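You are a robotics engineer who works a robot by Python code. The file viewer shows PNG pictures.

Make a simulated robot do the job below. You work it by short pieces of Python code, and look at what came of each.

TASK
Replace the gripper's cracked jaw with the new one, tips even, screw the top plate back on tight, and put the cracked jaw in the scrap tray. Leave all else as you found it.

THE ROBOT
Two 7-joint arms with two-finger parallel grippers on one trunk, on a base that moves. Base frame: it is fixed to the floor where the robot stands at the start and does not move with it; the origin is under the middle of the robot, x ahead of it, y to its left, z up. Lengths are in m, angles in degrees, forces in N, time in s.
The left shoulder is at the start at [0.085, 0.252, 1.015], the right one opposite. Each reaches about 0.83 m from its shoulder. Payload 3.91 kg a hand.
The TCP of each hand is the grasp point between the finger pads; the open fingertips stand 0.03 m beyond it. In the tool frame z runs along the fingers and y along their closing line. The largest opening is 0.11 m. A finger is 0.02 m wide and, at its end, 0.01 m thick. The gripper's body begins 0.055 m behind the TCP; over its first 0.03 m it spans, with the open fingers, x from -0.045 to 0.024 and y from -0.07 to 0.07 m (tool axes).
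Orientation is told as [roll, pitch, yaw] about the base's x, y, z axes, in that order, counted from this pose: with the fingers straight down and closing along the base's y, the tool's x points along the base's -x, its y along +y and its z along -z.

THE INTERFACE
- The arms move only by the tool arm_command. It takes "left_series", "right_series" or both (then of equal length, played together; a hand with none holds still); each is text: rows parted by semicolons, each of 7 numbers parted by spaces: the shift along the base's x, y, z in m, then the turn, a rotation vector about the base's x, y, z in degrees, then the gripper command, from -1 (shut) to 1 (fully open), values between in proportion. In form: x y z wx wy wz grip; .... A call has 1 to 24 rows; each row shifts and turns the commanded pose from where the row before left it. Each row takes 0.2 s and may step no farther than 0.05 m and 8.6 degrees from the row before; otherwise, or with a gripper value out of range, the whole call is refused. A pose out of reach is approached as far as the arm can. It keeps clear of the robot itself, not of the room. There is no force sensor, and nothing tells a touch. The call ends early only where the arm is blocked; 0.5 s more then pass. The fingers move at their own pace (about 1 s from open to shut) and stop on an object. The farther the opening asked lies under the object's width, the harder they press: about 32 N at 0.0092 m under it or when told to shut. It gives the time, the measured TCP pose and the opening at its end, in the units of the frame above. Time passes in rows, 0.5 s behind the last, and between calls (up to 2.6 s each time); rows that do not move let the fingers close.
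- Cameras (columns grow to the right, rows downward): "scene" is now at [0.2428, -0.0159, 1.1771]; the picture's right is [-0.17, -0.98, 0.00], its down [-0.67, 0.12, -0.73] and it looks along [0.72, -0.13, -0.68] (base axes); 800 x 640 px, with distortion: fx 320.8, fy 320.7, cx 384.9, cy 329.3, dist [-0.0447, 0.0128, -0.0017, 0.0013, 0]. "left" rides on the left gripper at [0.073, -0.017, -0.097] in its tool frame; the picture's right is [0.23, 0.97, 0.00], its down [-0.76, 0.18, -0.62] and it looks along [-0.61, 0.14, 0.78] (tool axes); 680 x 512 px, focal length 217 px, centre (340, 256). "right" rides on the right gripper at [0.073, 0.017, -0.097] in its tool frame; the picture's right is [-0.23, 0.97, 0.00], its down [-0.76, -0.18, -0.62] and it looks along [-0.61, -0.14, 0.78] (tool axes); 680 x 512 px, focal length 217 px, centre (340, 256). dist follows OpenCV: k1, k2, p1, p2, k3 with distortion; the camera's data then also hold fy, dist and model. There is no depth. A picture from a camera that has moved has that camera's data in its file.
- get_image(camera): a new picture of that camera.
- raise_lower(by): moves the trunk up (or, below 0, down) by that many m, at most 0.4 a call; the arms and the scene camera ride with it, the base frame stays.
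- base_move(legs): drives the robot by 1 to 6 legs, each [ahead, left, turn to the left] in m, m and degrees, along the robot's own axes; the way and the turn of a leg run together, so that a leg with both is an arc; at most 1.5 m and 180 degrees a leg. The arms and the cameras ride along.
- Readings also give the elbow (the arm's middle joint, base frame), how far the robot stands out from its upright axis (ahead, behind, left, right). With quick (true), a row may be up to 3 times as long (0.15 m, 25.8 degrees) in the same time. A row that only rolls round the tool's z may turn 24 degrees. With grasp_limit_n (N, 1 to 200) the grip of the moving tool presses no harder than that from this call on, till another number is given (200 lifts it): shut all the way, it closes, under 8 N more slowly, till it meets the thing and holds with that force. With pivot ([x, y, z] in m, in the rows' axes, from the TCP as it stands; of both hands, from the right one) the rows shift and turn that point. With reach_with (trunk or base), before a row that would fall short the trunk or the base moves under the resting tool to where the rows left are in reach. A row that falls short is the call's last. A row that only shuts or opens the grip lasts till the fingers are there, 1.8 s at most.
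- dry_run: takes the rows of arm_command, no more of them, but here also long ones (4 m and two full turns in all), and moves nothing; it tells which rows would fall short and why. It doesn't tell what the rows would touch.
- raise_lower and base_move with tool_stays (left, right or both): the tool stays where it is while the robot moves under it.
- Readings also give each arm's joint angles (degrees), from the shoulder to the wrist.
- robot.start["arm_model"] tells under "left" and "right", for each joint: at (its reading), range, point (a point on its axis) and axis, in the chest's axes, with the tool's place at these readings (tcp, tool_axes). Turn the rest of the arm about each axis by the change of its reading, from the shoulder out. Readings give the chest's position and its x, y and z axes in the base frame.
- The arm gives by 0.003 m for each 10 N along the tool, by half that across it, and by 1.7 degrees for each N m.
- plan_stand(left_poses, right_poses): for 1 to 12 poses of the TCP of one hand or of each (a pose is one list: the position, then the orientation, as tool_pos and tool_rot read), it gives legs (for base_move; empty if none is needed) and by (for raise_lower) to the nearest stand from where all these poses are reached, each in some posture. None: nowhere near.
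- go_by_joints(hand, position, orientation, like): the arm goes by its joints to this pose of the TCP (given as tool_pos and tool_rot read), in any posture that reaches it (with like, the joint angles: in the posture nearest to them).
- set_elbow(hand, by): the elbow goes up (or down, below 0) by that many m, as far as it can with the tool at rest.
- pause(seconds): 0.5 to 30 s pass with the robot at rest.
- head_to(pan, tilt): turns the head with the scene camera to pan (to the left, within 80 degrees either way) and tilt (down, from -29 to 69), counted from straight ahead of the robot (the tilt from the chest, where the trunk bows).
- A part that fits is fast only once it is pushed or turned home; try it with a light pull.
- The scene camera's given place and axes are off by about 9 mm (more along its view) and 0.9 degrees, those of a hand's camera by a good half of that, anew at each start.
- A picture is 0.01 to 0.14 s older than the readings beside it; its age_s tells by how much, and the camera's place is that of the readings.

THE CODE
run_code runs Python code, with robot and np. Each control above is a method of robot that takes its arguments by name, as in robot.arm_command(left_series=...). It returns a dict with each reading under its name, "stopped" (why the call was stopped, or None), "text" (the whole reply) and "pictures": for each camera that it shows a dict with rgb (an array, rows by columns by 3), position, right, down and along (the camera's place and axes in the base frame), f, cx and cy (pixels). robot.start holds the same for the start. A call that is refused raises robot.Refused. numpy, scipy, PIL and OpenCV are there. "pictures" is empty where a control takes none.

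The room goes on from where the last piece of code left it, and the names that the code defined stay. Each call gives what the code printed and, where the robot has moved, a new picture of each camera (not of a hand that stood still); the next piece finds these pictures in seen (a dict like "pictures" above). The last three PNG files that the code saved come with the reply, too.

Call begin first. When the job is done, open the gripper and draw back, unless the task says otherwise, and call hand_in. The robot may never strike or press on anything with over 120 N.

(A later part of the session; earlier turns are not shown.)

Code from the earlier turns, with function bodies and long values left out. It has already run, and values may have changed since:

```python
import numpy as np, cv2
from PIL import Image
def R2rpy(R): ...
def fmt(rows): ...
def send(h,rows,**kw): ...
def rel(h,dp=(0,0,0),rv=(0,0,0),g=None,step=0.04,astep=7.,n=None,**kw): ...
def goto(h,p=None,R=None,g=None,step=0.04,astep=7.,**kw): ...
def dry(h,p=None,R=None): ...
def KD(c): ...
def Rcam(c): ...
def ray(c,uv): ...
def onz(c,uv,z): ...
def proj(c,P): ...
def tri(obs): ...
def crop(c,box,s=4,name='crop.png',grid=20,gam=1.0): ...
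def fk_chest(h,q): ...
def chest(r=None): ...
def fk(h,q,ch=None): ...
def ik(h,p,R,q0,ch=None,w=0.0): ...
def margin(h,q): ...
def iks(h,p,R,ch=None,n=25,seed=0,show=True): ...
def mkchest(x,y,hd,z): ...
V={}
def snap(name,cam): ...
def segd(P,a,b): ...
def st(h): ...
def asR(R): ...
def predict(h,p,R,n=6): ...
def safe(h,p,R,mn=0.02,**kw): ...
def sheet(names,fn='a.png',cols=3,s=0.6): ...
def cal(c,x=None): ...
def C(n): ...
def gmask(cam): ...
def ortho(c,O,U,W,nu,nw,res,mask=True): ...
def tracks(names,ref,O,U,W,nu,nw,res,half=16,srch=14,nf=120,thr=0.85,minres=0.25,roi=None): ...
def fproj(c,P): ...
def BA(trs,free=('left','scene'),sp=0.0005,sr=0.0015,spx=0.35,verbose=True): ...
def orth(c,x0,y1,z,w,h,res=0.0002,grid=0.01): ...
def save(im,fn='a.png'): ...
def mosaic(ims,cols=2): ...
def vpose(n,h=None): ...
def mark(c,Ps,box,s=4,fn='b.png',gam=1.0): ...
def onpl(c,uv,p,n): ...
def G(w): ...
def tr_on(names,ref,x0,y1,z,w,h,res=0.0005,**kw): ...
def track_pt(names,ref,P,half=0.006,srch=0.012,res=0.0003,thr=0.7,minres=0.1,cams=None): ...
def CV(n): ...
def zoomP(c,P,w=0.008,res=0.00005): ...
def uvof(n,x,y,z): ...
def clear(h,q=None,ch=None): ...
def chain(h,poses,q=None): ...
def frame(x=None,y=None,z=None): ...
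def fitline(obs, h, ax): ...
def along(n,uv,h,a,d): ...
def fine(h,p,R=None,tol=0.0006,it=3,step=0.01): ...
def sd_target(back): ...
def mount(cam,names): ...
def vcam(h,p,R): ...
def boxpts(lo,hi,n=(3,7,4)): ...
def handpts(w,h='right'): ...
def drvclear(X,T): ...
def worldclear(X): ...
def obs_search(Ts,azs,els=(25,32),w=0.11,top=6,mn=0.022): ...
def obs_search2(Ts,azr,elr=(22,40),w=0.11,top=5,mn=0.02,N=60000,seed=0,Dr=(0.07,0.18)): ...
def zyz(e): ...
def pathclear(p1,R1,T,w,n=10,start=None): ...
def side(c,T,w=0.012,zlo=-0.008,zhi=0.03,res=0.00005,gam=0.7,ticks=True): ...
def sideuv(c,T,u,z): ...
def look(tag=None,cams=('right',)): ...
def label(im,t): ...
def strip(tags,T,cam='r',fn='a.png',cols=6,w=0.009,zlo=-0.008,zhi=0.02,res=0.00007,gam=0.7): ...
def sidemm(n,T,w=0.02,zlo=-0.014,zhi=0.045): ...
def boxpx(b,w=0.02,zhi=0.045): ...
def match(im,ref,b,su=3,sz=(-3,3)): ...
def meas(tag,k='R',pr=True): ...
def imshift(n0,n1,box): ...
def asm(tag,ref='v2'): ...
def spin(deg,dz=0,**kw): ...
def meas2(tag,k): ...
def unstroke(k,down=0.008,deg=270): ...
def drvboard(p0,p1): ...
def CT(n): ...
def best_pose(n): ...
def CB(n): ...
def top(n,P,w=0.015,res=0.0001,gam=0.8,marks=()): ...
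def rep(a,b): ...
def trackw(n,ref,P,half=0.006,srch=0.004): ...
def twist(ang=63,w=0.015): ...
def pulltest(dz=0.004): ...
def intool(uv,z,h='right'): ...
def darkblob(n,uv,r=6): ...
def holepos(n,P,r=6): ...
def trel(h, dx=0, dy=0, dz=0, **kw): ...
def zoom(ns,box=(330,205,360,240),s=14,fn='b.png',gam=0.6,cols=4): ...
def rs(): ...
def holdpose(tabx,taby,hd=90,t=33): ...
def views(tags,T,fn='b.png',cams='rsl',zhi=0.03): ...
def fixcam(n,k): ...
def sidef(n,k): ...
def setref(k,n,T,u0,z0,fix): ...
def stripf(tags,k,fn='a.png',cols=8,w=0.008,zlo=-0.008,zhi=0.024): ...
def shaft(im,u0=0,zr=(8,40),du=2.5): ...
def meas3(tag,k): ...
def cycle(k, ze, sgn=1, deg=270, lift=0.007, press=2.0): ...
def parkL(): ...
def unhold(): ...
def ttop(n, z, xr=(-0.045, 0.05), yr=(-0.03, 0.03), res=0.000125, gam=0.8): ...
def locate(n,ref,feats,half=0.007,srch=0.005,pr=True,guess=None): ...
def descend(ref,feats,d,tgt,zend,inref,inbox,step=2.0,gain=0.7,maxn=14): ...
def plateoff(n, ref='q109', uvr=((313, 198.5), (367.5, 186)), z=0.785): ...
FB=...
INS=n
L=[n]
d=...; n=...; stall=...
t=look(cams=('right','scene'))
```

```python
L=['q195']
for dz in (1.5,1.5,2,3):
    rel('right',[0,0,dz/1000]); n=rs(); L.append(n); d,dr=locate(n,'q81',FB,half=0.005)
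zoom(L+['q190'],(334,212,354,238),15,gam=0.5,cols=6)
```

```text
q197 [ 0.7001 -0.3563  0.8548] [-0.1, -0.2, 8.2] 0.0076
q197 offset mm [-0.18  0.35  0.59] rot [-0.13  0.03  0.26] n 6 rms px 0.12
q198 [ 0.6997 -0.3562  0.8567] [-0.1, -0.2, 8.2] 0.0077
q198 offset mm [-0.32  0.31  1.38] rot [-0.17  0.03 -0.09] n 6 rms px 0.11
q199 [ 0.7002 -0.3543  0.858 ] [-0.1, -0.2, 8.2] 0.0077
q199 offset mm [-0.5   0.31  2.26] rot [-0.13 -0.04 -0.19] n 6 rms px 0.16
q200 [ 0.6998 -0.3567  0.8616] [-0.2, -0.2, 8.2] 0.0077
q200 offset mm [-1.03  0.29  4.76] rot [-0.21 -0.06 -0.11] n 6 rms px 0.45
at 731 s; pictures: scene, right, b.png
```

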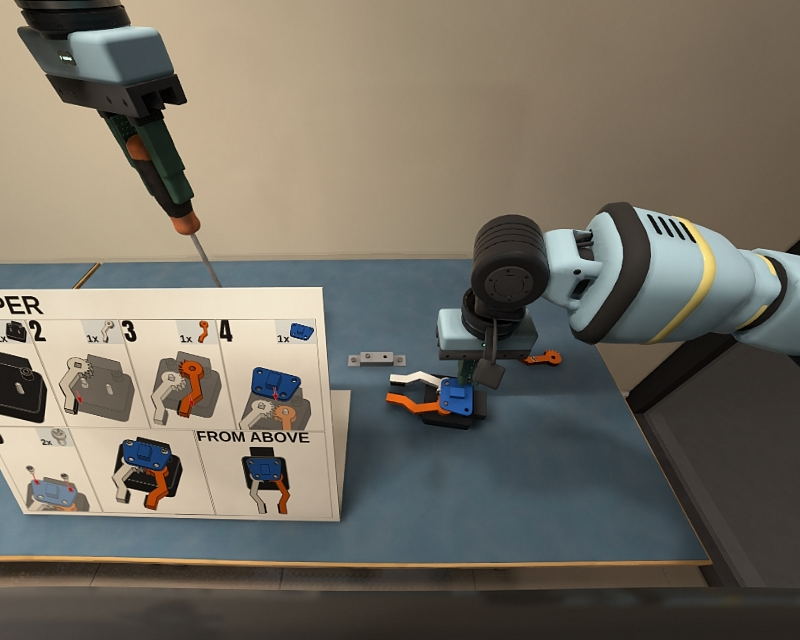

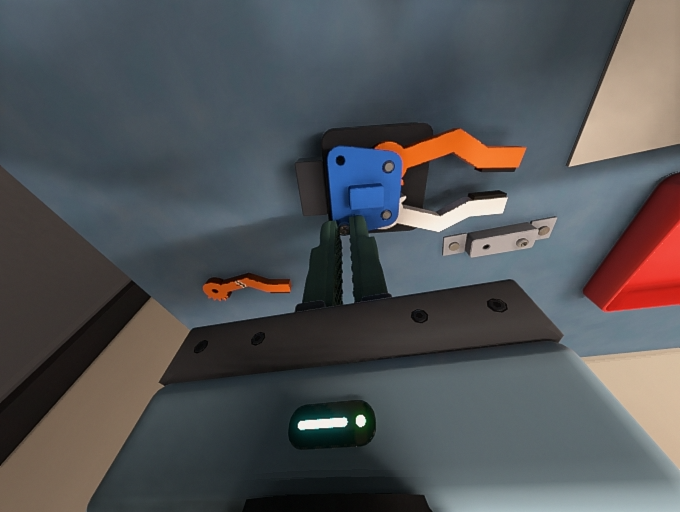

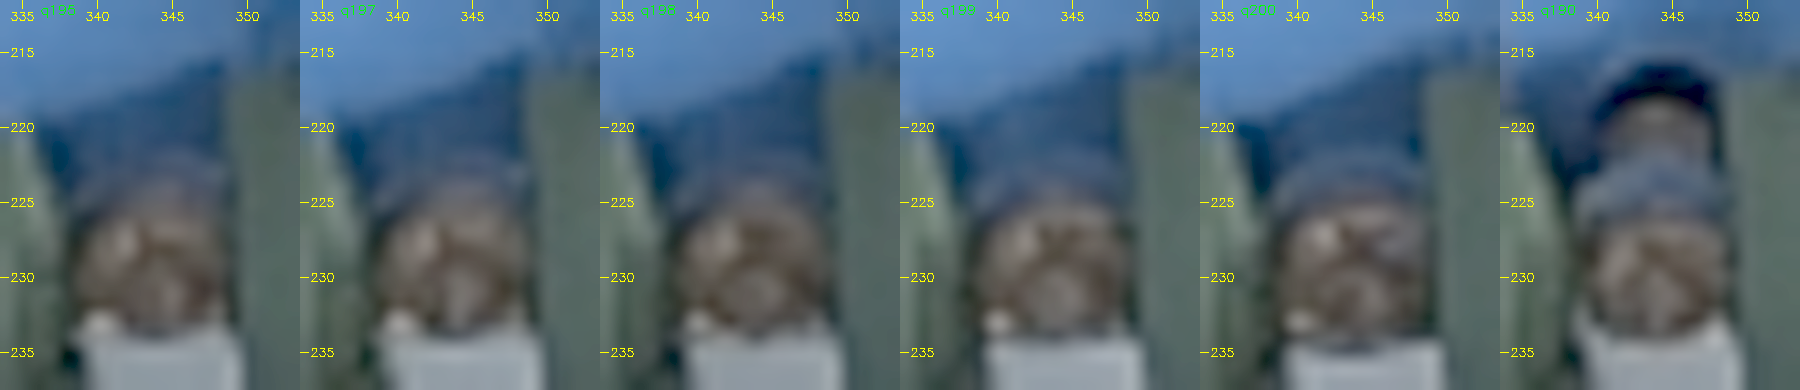

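```python
t2=look(cams=('scene',))
L=['q200']
for dz in (3,2,1.5,1.0):
    rel('right',[0,0,-dz/1000],step=0.0015); n=rs(); L.append(n); d,dr=locate(n,'q81',FB,half=0.005)
t3=look(cams=('scene',))
zoom([t+'s',t2+'s',t3+'s'],(380,360,495,440),6,fn='a.png',gam=0.5,cols=3)
zoom(L+['q81'],(334,212,354,238),15,gam=0.5,cols=6)
```

```text
q202 [ 0.7004 -0.3554  0.8582] [-0.1, -0.2, 8.2] 0.0077
q202 offset mm [-0.47  0.29  2.57] rot [-0.09  0.04 -0.28] n 6 rms px 0.2
q203 [ 0.701  -0.3568  0.8565] [-0.1, -0.2, 8.2] 0.0077
q203 offset mm [-0.23  0.33  1.52] rot [-0.08  0.05  0.13] n 6 rms px 0.11
q204 [ 0.7009 -0.3566  0.8551] [-0.1, -0.2, 8.2] 0.0077
q204 offset mm [-0.15  0.35  0.87] rot [-0.11  0.    0.35] n 6 rms px 0.1
q205 [ 0.7009 -0.3566  0.855 ] [-0.1, -0.2, 8.2] 0.0076
q205 offset mm [-0.14  0.34  0.82] rot [-0.11 -0.    0.36] n 6 rms px 0.11
at 733 s; pictures: scene, right, b.png
```

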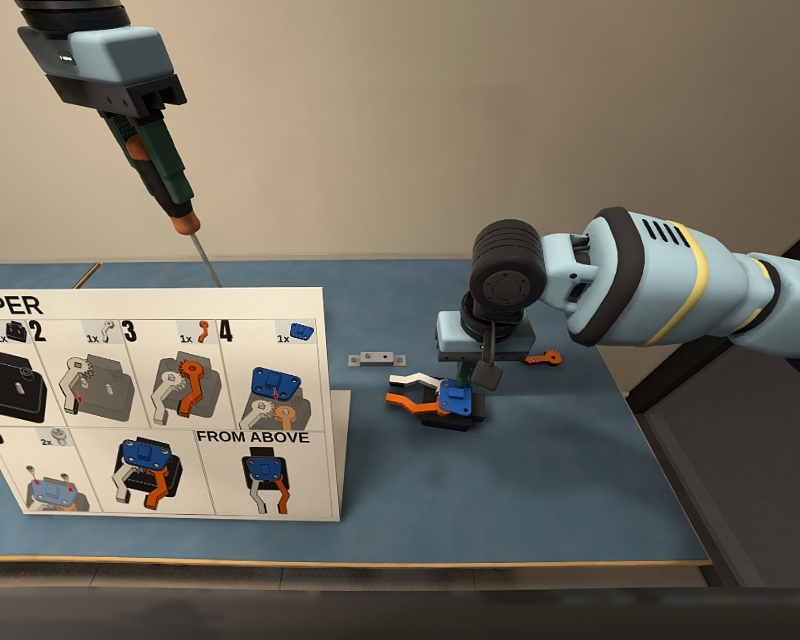

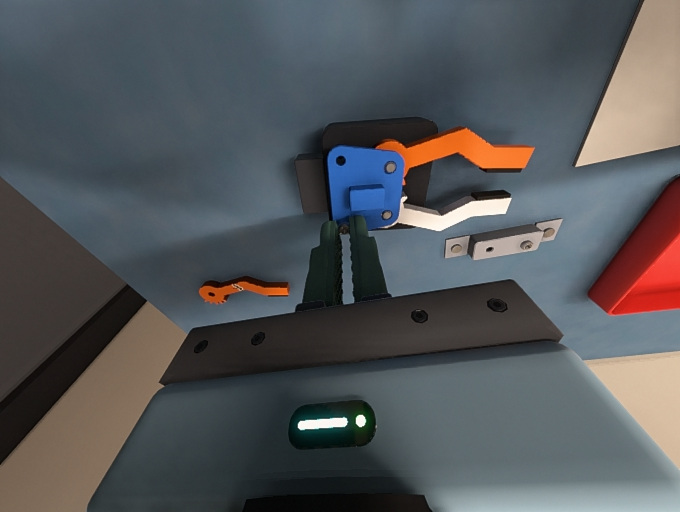

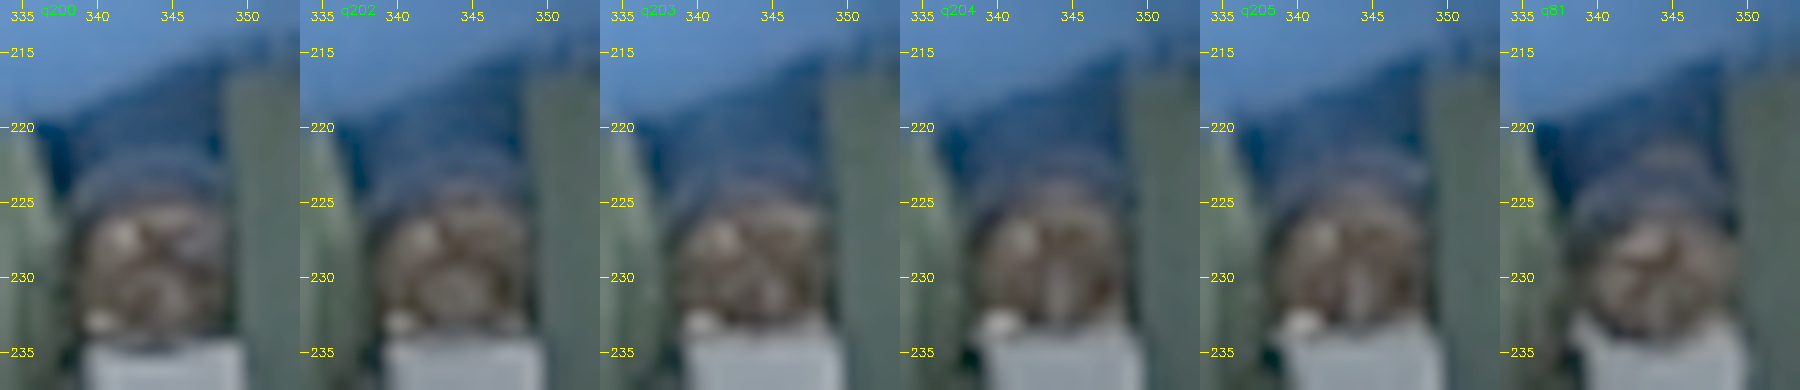

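```python
rel('right',[0,0,-0.0008]); n0=rs(); locate(n0,'q81',FB,half=0.005)
rel('right',g=G(0.015),n=6); n1=rs(); locate(n1,'q81',FB,half=0.005)
rel('right',[0,0,0.007],step=0.003); n2=rs(); locate(n2,'q81',FB,half=0.005)
zoom([n0,n1,'q80',n2,'q79'],(332,208,356,238),15,gam=0.5,cols=6)
zoom([t+'s',t2+'s',t3+'s'],(380,360,495,440),5,fn='a.png',gam=0.5,cols=3)
Image.open('b.png').save('c.png')
```

```text
q207 [ 0.7015 -0.3566  0.8537] [-0.1, -0.2, 8.2] 0.0076
q207 offset mm [ 0.01  0.37 -0.04] rot [-0.12  0.03  0.43] n 6 rms px 0.16
q208 [ 0.7013 -0.3554  0.8534] [-0.1, -0.2, 8.2] 0.0146
q208 offset mm [-0.15  1.15 -0.07] rot [-0.13 -0.02  0.37] n 6 rms px 0.14
q209 [ 0.7003 -0.3554  0.8606] [-0.1, -0.2, 8.2] 0.0146
q209 offset mm [-1.15  1.04  7.09] rot [-0.13  0.04  0.38] n 6 rms px 0.16
at 736 s; pictures: scene, right, b.png, a.png, c.png
```

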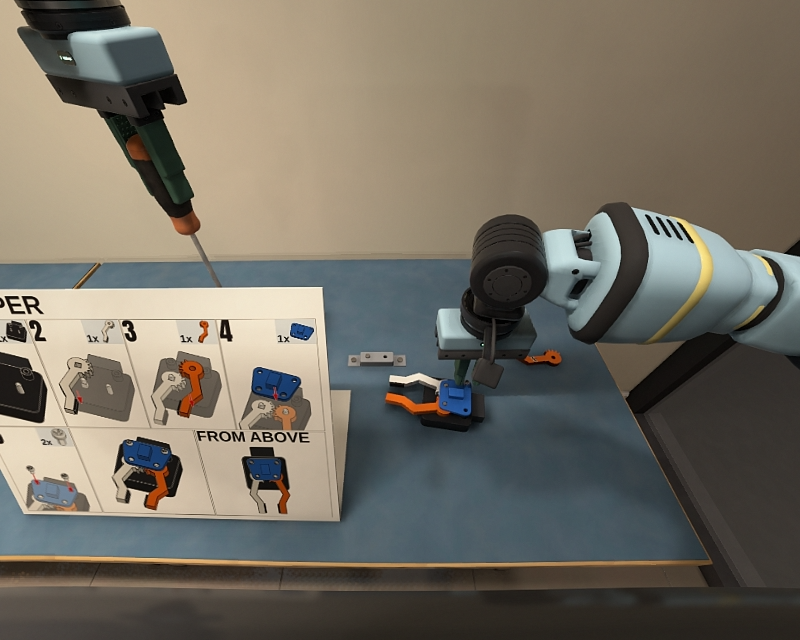

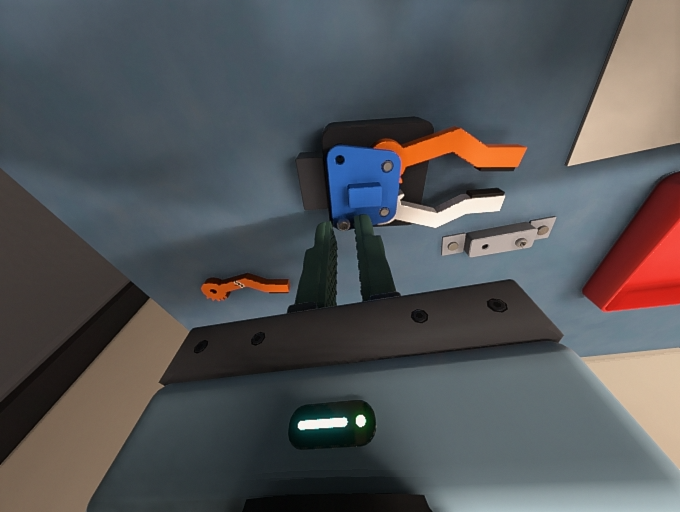

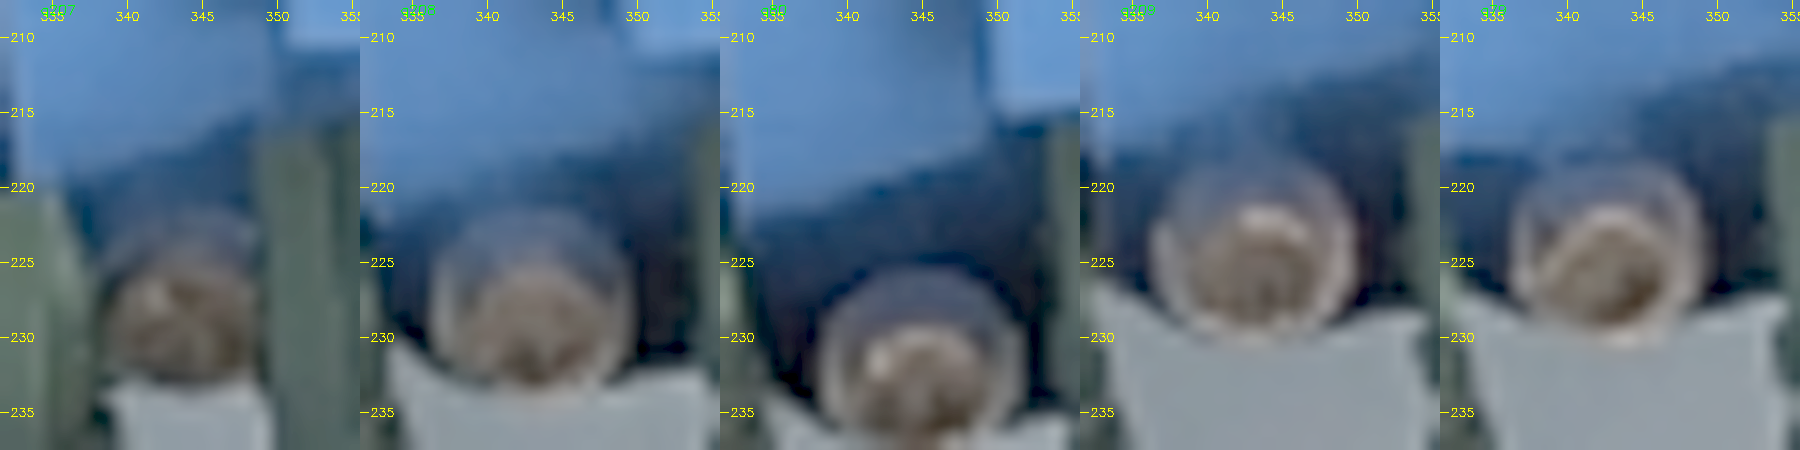

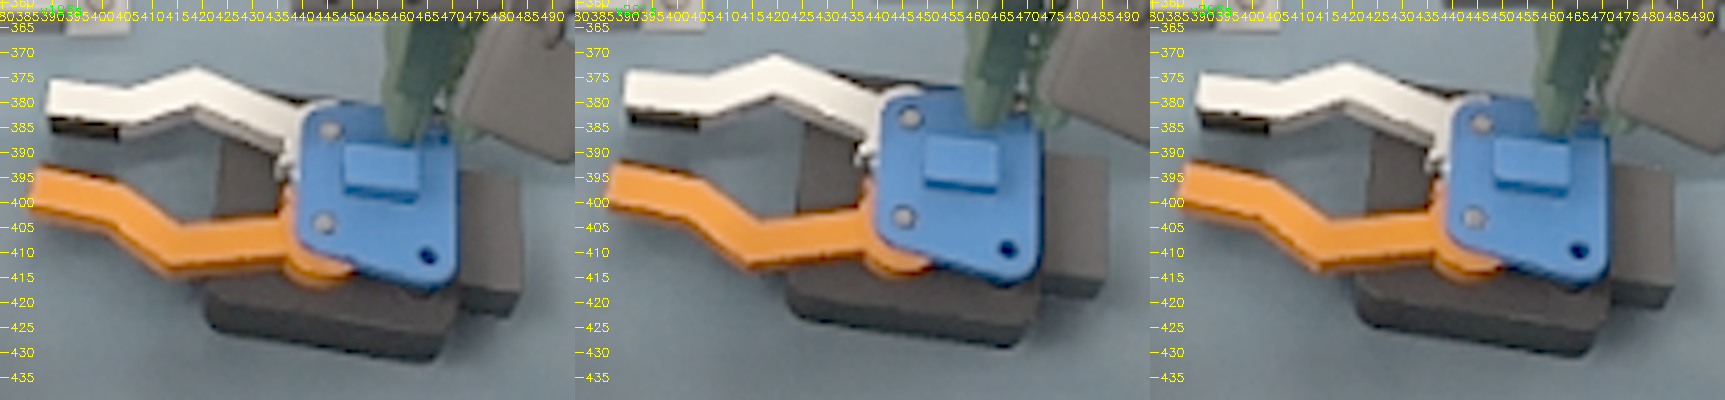

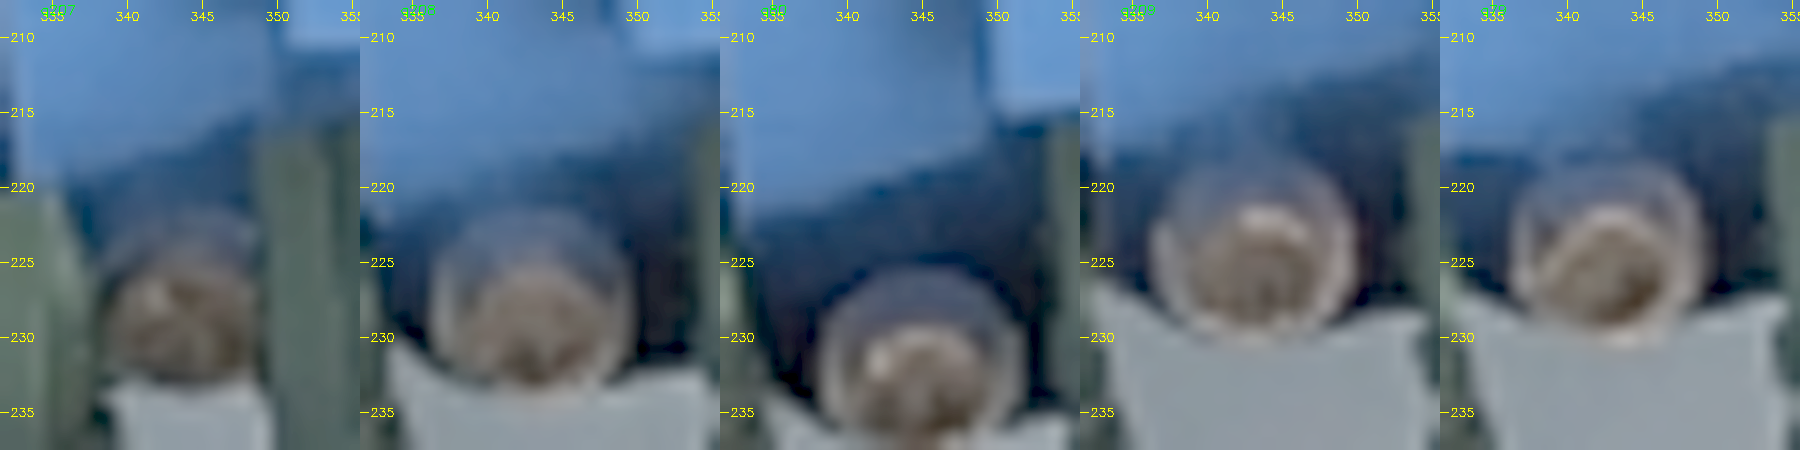

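```python
rel('right',[0,0,0.02],step=0.008,g=G(0.058))
safe('right',[0.717,-0.285,0.868],[0,0,89],step=0.02); rel('right',n=2); nA=rs()
HP=holdpose(0.678,-0.370); pre=HP[0]-0.05*HP[1][:,2]
print(HP[0],pre)
rel('right',[-0.02,-0.06,0.03],step=0.03)
ok=safe('right',pre+[0,-0.02,0.06],HP[1],step=0.025)
ok=ok and safe('right',pre,HP[1],step=0.015); rel('right',n=2); nB=rs()
save(mosaic([top(nA,[0.69,-0.345,0.8187],w=0.025,res=0.00007,gam=0.6)],1),'a.png')
save(label(side(C(nB),[0.70,-0.356,0.8187],w=0.02,zlo=-0.015,zhi=0.02,res=0.00005),nB),'b.png')
```

```text
q210 [ 0.7151 -0.2857  0.8665] [0.0, 0.3, 89.0] 0.0574
[ 0.678      -0.40449879  0.81038381] [ 0.678      -0.44643232  0.83761576]
q211 [ 0.6776 -0.4474  0.838 ] [0.0, 56.6, -90.0] 0.0574
at 749 s; pictures: scene, right, a.png, b.png
```

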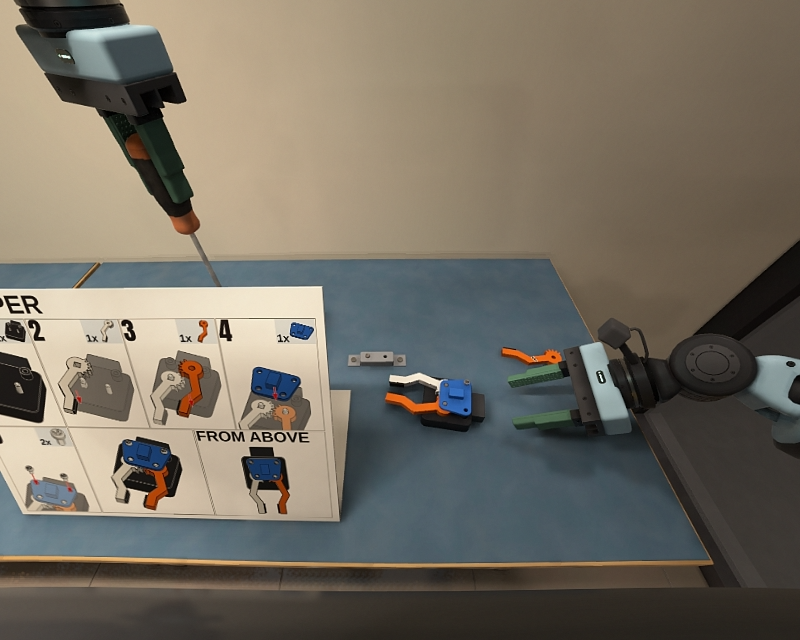

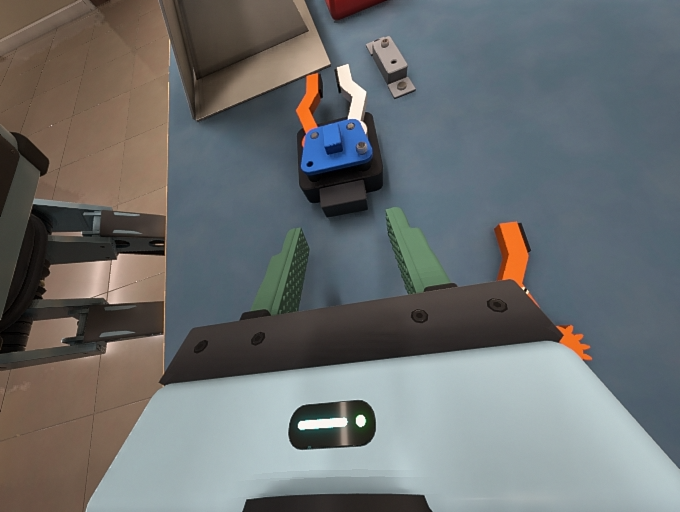

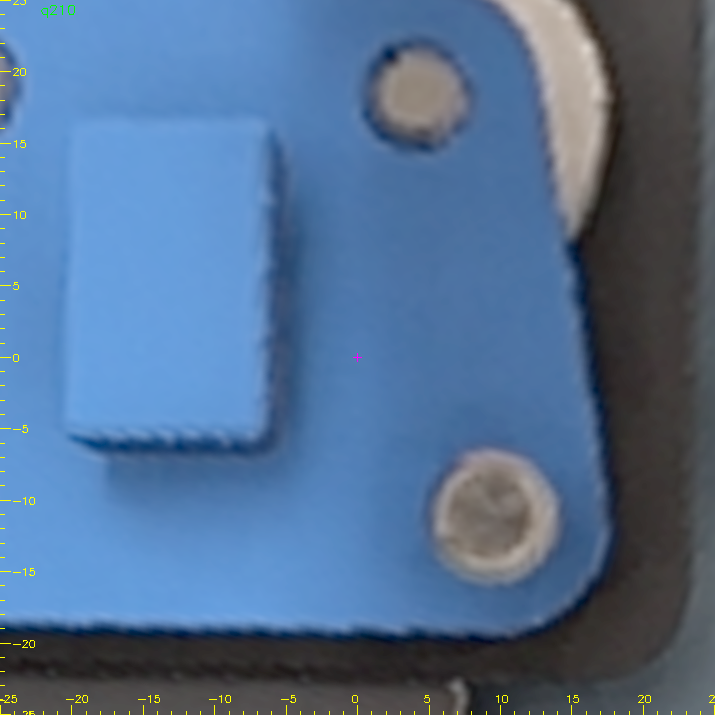

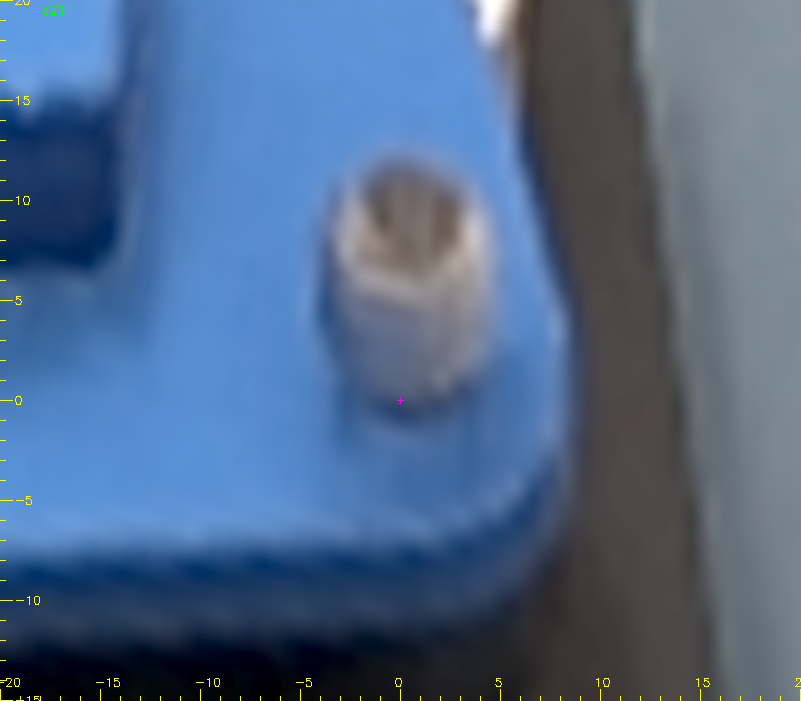

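```python
rel('right',[0,-0.01,0.07],step=0.02)
ok=safe('right',[0.72,-0.33,0.91],[0,0,60],step=0.025,g=G(0.018))
ok=ok and safe('right',[0.7501,-0.1914,0.875],[0,0,99.4],step=0.025); rel('right',n=2)
goto('right',[0.7501,-0.1914,0.85],[0,0,99.4],step=0.01); n=rs()
zoom(['q94','q95',n],(315,160,375,255),9,gam=0.7,cols=3)
```

```text
q212 [ 0.7523 -0.1921  0.8493] [0.3, 0.1, 99.3] 0.0182
at 758 s; pictures: scene, right, b.png
```

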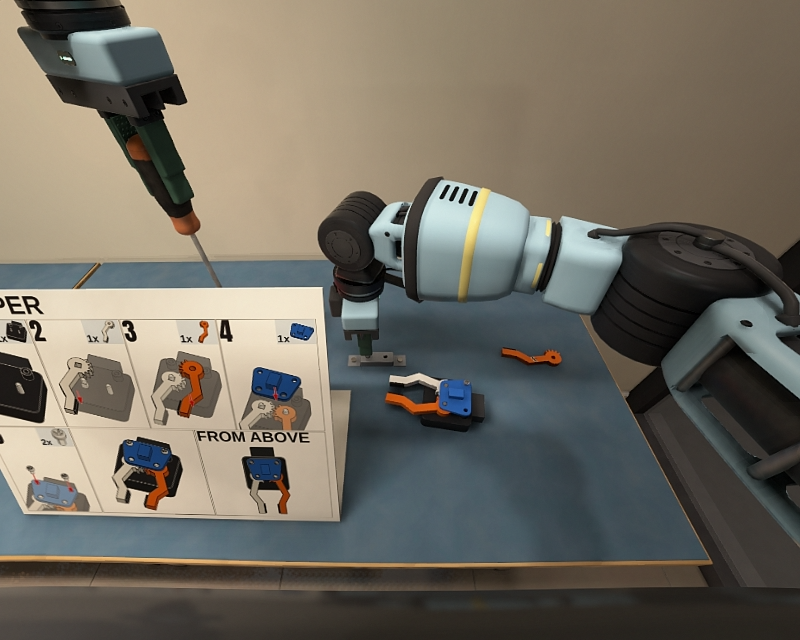

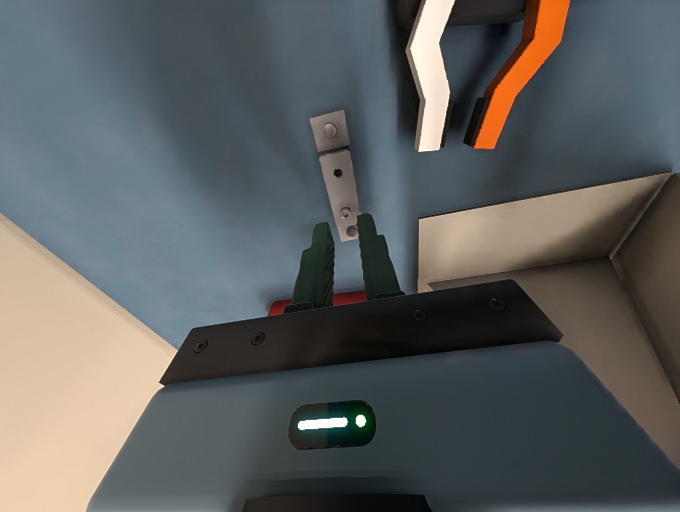

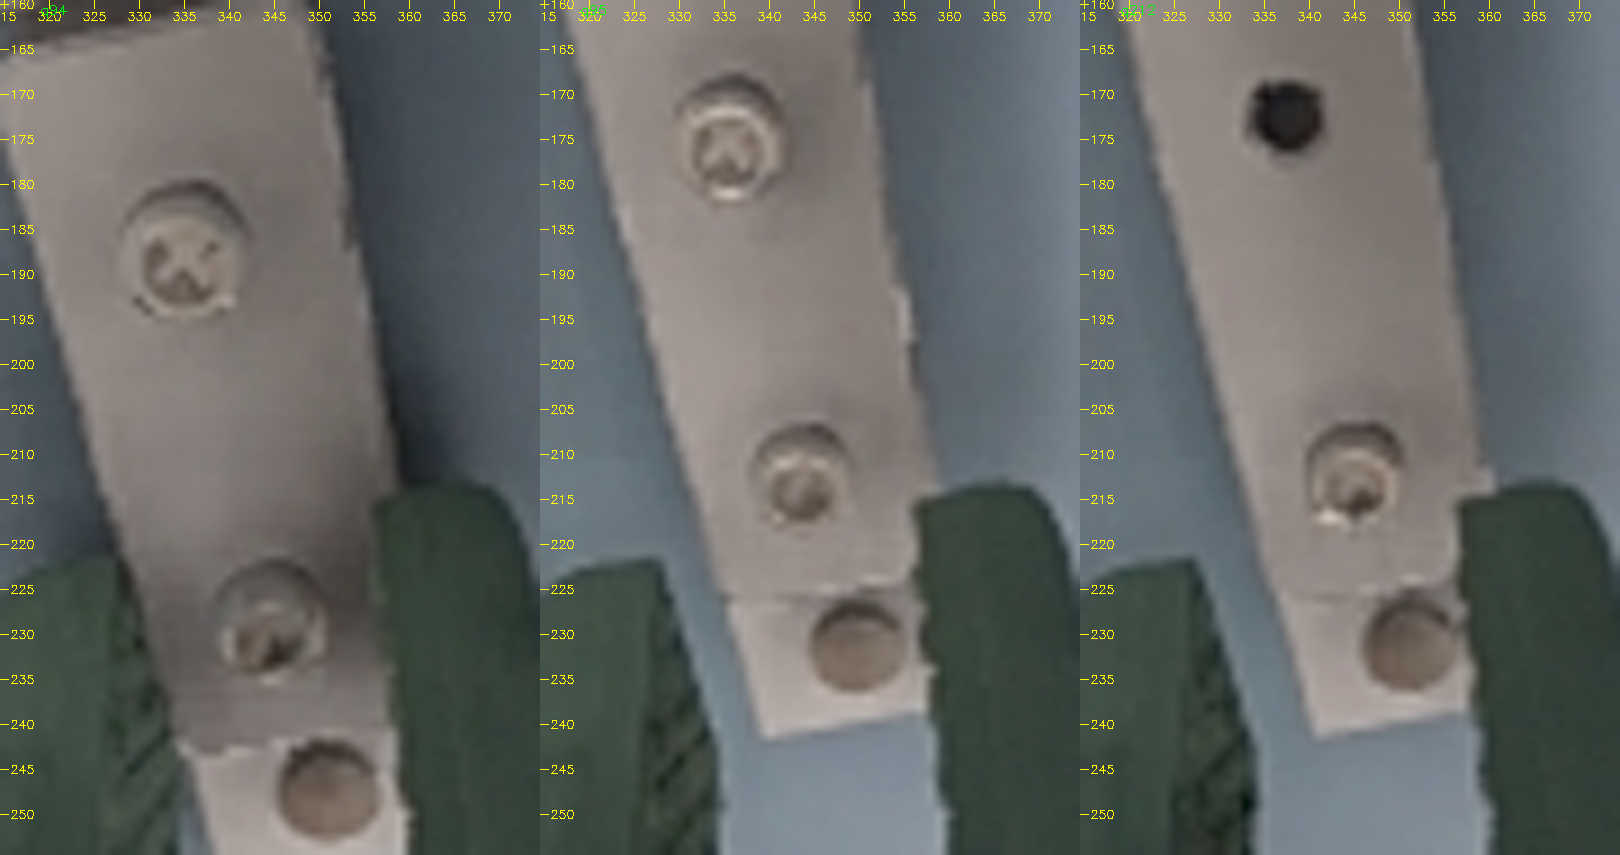

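```python
FH2=[((344.3,229.5),0.799),((351,247),0.786),((316,167),0.792),((348,161),0.792),((329,137),0.786)]
locate('q95','q94',FH2,half=0.004); d,dr=locate(n,'q94',FH2,half=0.004)
for zt in (10,4,1.3,1.3,1.3):
    rel('right',[-d[0]*0.0008,-(d[1]+0.3)*0.0007,-(d[2]-zt)/1000],step=0.005); n=rs(); d,dr=locate(n,'q94',FH2,half=0.004)
    if zt<2 and abs(d[0])<0.35 and abs(d[2]-1.3)<0.6: break
n0=n
rel('right',g=-1,n=1,grasp_limit_n=10); rel('right',n=4); n1=rs()
rel('right',[0,0,0.008],step=0.002); n2=rs(); rel('right',[0,0,0.02],step=0.006); n3=rs()
zoom([n0,n1,n2,n3,'q187'],(325,205,365,245),10,gam=0.7,cols=5)
```

```text
q95 offset mm [-0.03 -0.44 25.09] rot [-0.03 -0.05  0.06] n 5 rms px 0.13
q212 offset mm [ 1.16 -0.3  25.15] rot [-0.1  -0.   -0.18] n 5 rms px 0.13
q213 [ 0.7502 -0.1921  0.8333] [0.1, 0.2, 99.7] 0.0182
q213 offset mm [ 0.48 -0.73  9.58] rot [-0.13 -0.11  0.42] n 5 rms px 0.12
q214 [ 0.7507 -0.1912  0.8285] [0.1, 0.1, 99.5] 0.0182
q214 offset mm [0.33 0.01 3.86] rot [-0.09 -0.12  0.54] n 5 rms px 0.21
q215 [ 0.7496 -0.1917  0.8267] [0.1, 0.1, 99.7] 0.0182
q215 offset mm [-0.74 -0.08  2.14] rot [-0.1  -0.11  0.37] n 5 rms px 0.15
q216 [ 0.7511 -0.1923  0.825 ] [0.1, 0.2, 99.6] 0.0182
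q216 offset mm [ 0.72 -1.03  0.41] rot [-0.15 -0.15  0.31] n 5 rms px 0.22
q217 [ 0.7495 -0.1924  0.8258] [0.1, 0.0, 99.7] 0.0182
q217 offset mm [-0.53 -0.17  1.5 ] rot [-0.01 -0.08  0.32] n 5 rms px 0.08
q218 [ 0.7496 -0.1923  0.8259] [0.1, 0.0, 99.7] 0.0078
q219 [ 0.7499 -0.1902  0.8356] [0.1, 0.0, 99.7] 0.0078
q220 [ 0.7497 -0.1909  0.8546] [0.0, 0.1, 99.6] 0.0078
at 766 s; pictures: scene, right, b.png
```

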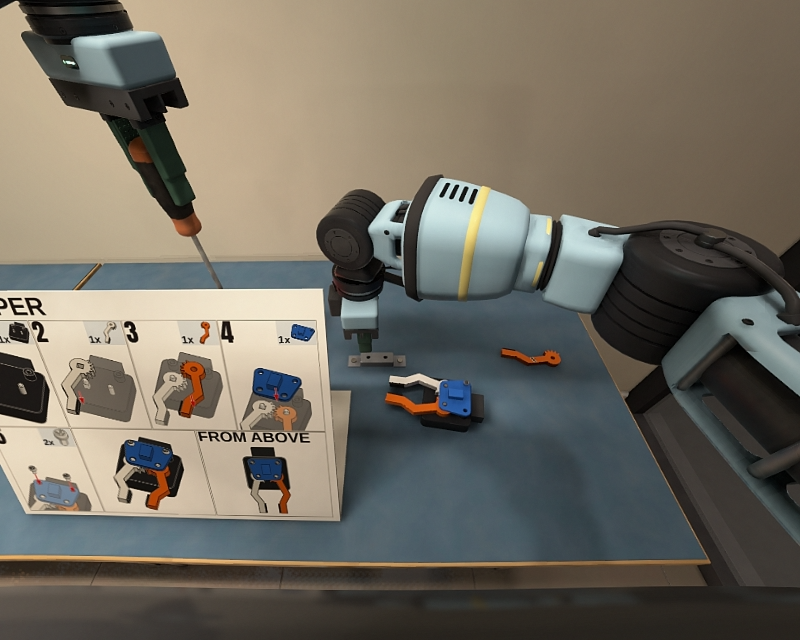

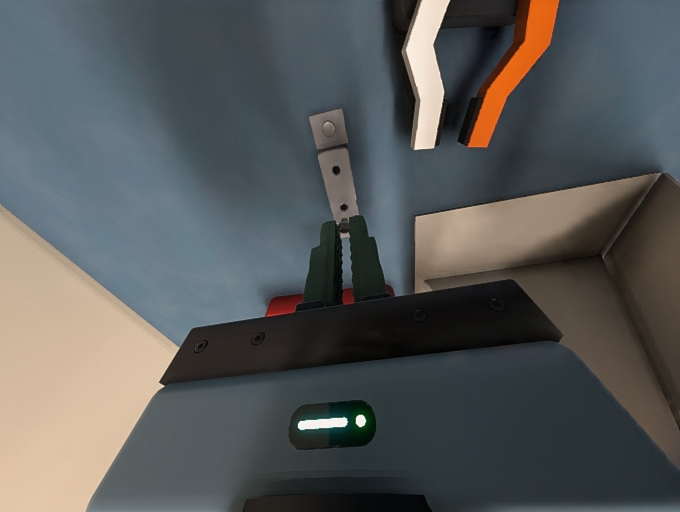

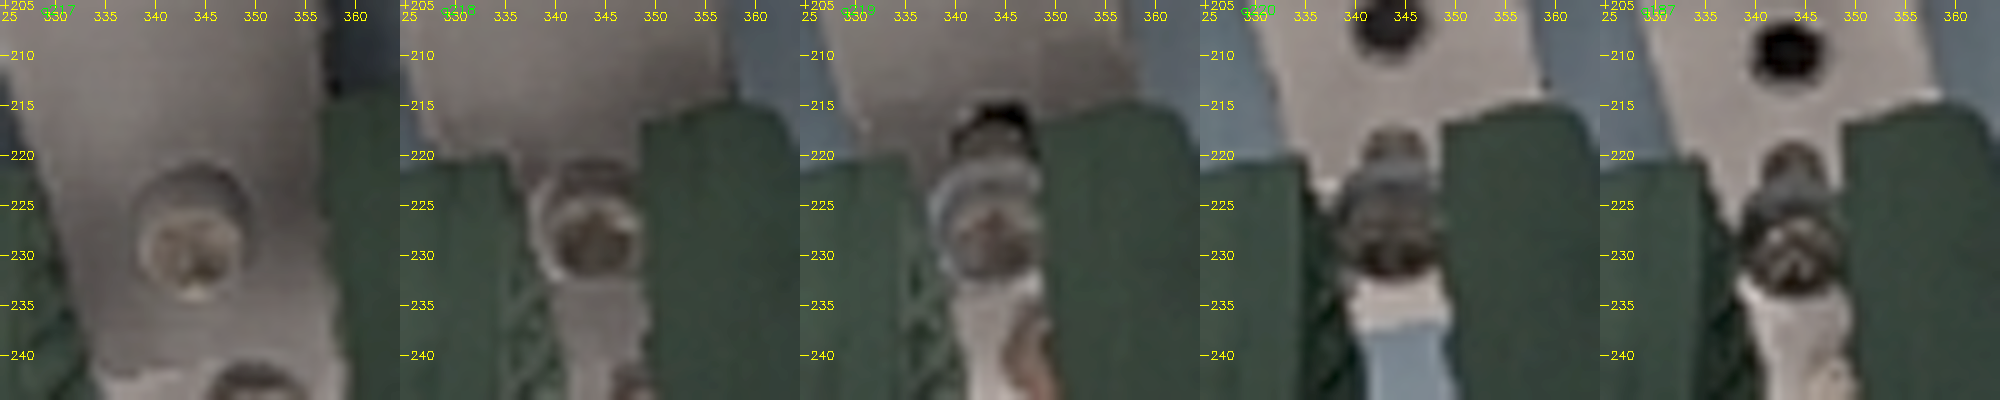

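```python
INS2=n3
def holetool(n,P,z=0.8187,r=5):
    uv0=fproj(CB(n),np.r_[P[:2],z])[0]; uv=darkblob(n,uv0,r+2)[0]; uv=darkblob(n,uv,r)[0]; Q=onz(CB(n),uv,z); p,R=best_pose(n)
    return Q,uv,p,R
for k in ['q188','q83']:
    Q,uv,p,R=holetool(k,[0.6995,-0.356]); dd,_=locate(k,'q81',FB,half=0.005,pr=False)
    pt=p-dd/1000; pt[2]=0.8539
    print(k,uv.round(2),Q.round(4),'hole in tool at seat',((Q-pt)@R*1000).round(2),R2rpy(R).round(2))
rel('right',[0,0,0.032],step=0.015)
ok=safe('right',[0.70,-0.29,0.89],[0,0,55],step=0.025)
ok=ok and safe('right',[0.6555,-0.3555,0.8845],[0,0,40],step=0.02); rel('right',n=2); n=rs()
Q,uv,p,R=holetool(n,[0.6555,-0.3555]); print(uv,Q.round(4),((Q-p)@R*1000).round(2))
zoom([n],(285,130,425,260),7,gam=0.6,cols=1)
```

```text
q188 [344.01 205.6 ] [ 0.6994 -0.3553  0.8187] hole in tool at seat [ 1.07  0.49 35.2 ] [-0.23  0.3   8.16]
q83 [344.49 206.13] [ 0.6986 -0.3569  0.8187] hole in tool at seat [ 1.38  0.41 35.2 ] [-0.03 -0.17  8.07]
q221 [ 0.6558 -0.3565  0.8842] [0.0, 0.1, 39.9] 0.0078
[343.91886011 209.08006828] [ 0.6565 -0.3561  0.8187] [-0.97 -0.08 65.48]
at 771 s; pictures: scene, right, b.png
```

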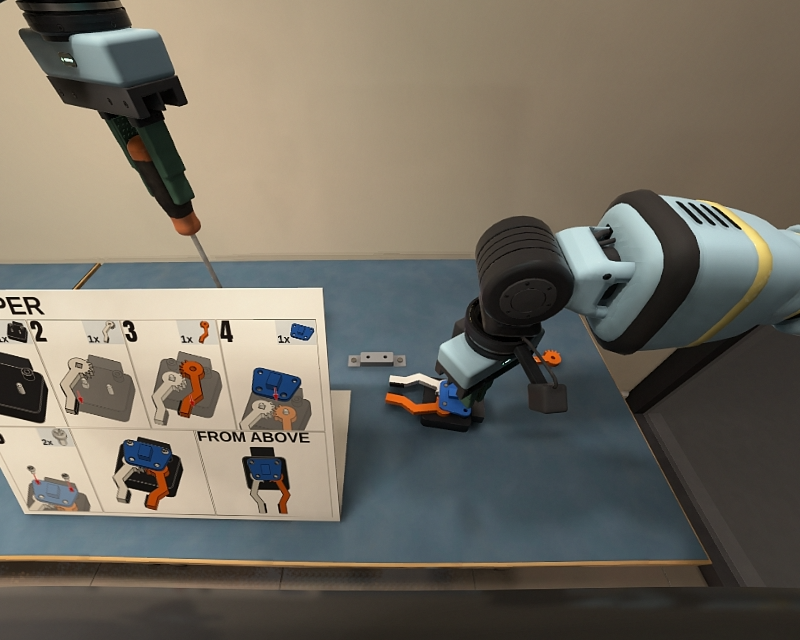

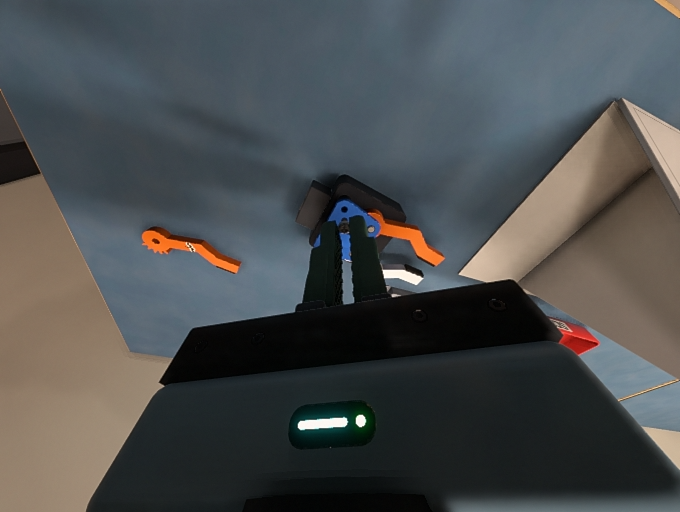

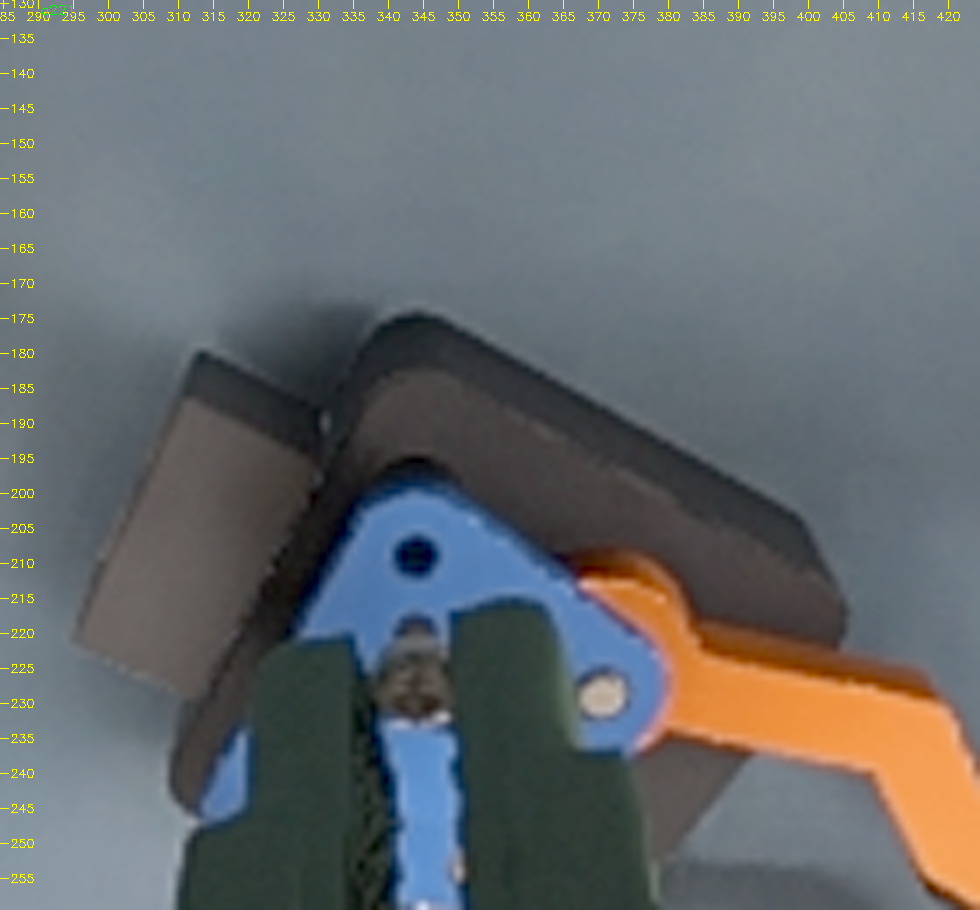

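```python
TG=np.array([2.1,0.3]); L=[]
for zt in (0.872,0.866,0.8655,0.8655):
    e=((Q-p)@R*1000)[:2]-TG
    if zt<0.866 and np.abs(e).max()<0.25: break
    trel('right',e[0]*0.85,e[1]*0.85,(zt-p[2])*1000,step=0.005); n=rs(); L.append(n)
    Q,uv,p,R=holetool(n,Q,r=4); print(uv.round(2),Q.round(4),((Q-p)@R*1000).round(2))
zoom(L+['q189'],(330,200,360,240),13,gam=0.6,cols=5)
```

```text
q222 [ 0.657  -0.355   0.8733] [0.0, 0.2, 39.9] 0.0078
[343.25 214.41] [ 0.6574 -0.3555  0.8187] [-0.16 -0.62 54.59]
q223 [ 0.6592 -0.3543  0.8667] [0.0, 0.1, 39.9] 0.0078
[344.11 215.06] [ 0.6568 -0.3556  0.8187] [ 2.49  0.56 47.97]
q224 [ 0.6584 -0.3539  0.8644] [0.0, 0.1, 39.9] 0.0078
[340.6  217.63] [ 0.6581 -0.3571  0.8187] [ 2.16 -2.27 45.68]
q225 [ 0.6593 -0.3549  0.8662] [0.0, 0.1, 39.9] 0.0078
[346.09 215.64] [ 0.6565 -0.3547  0.8187] [ 1.89  1.96 47.51]
at 774 s; pictures: scene, right, b.png
```

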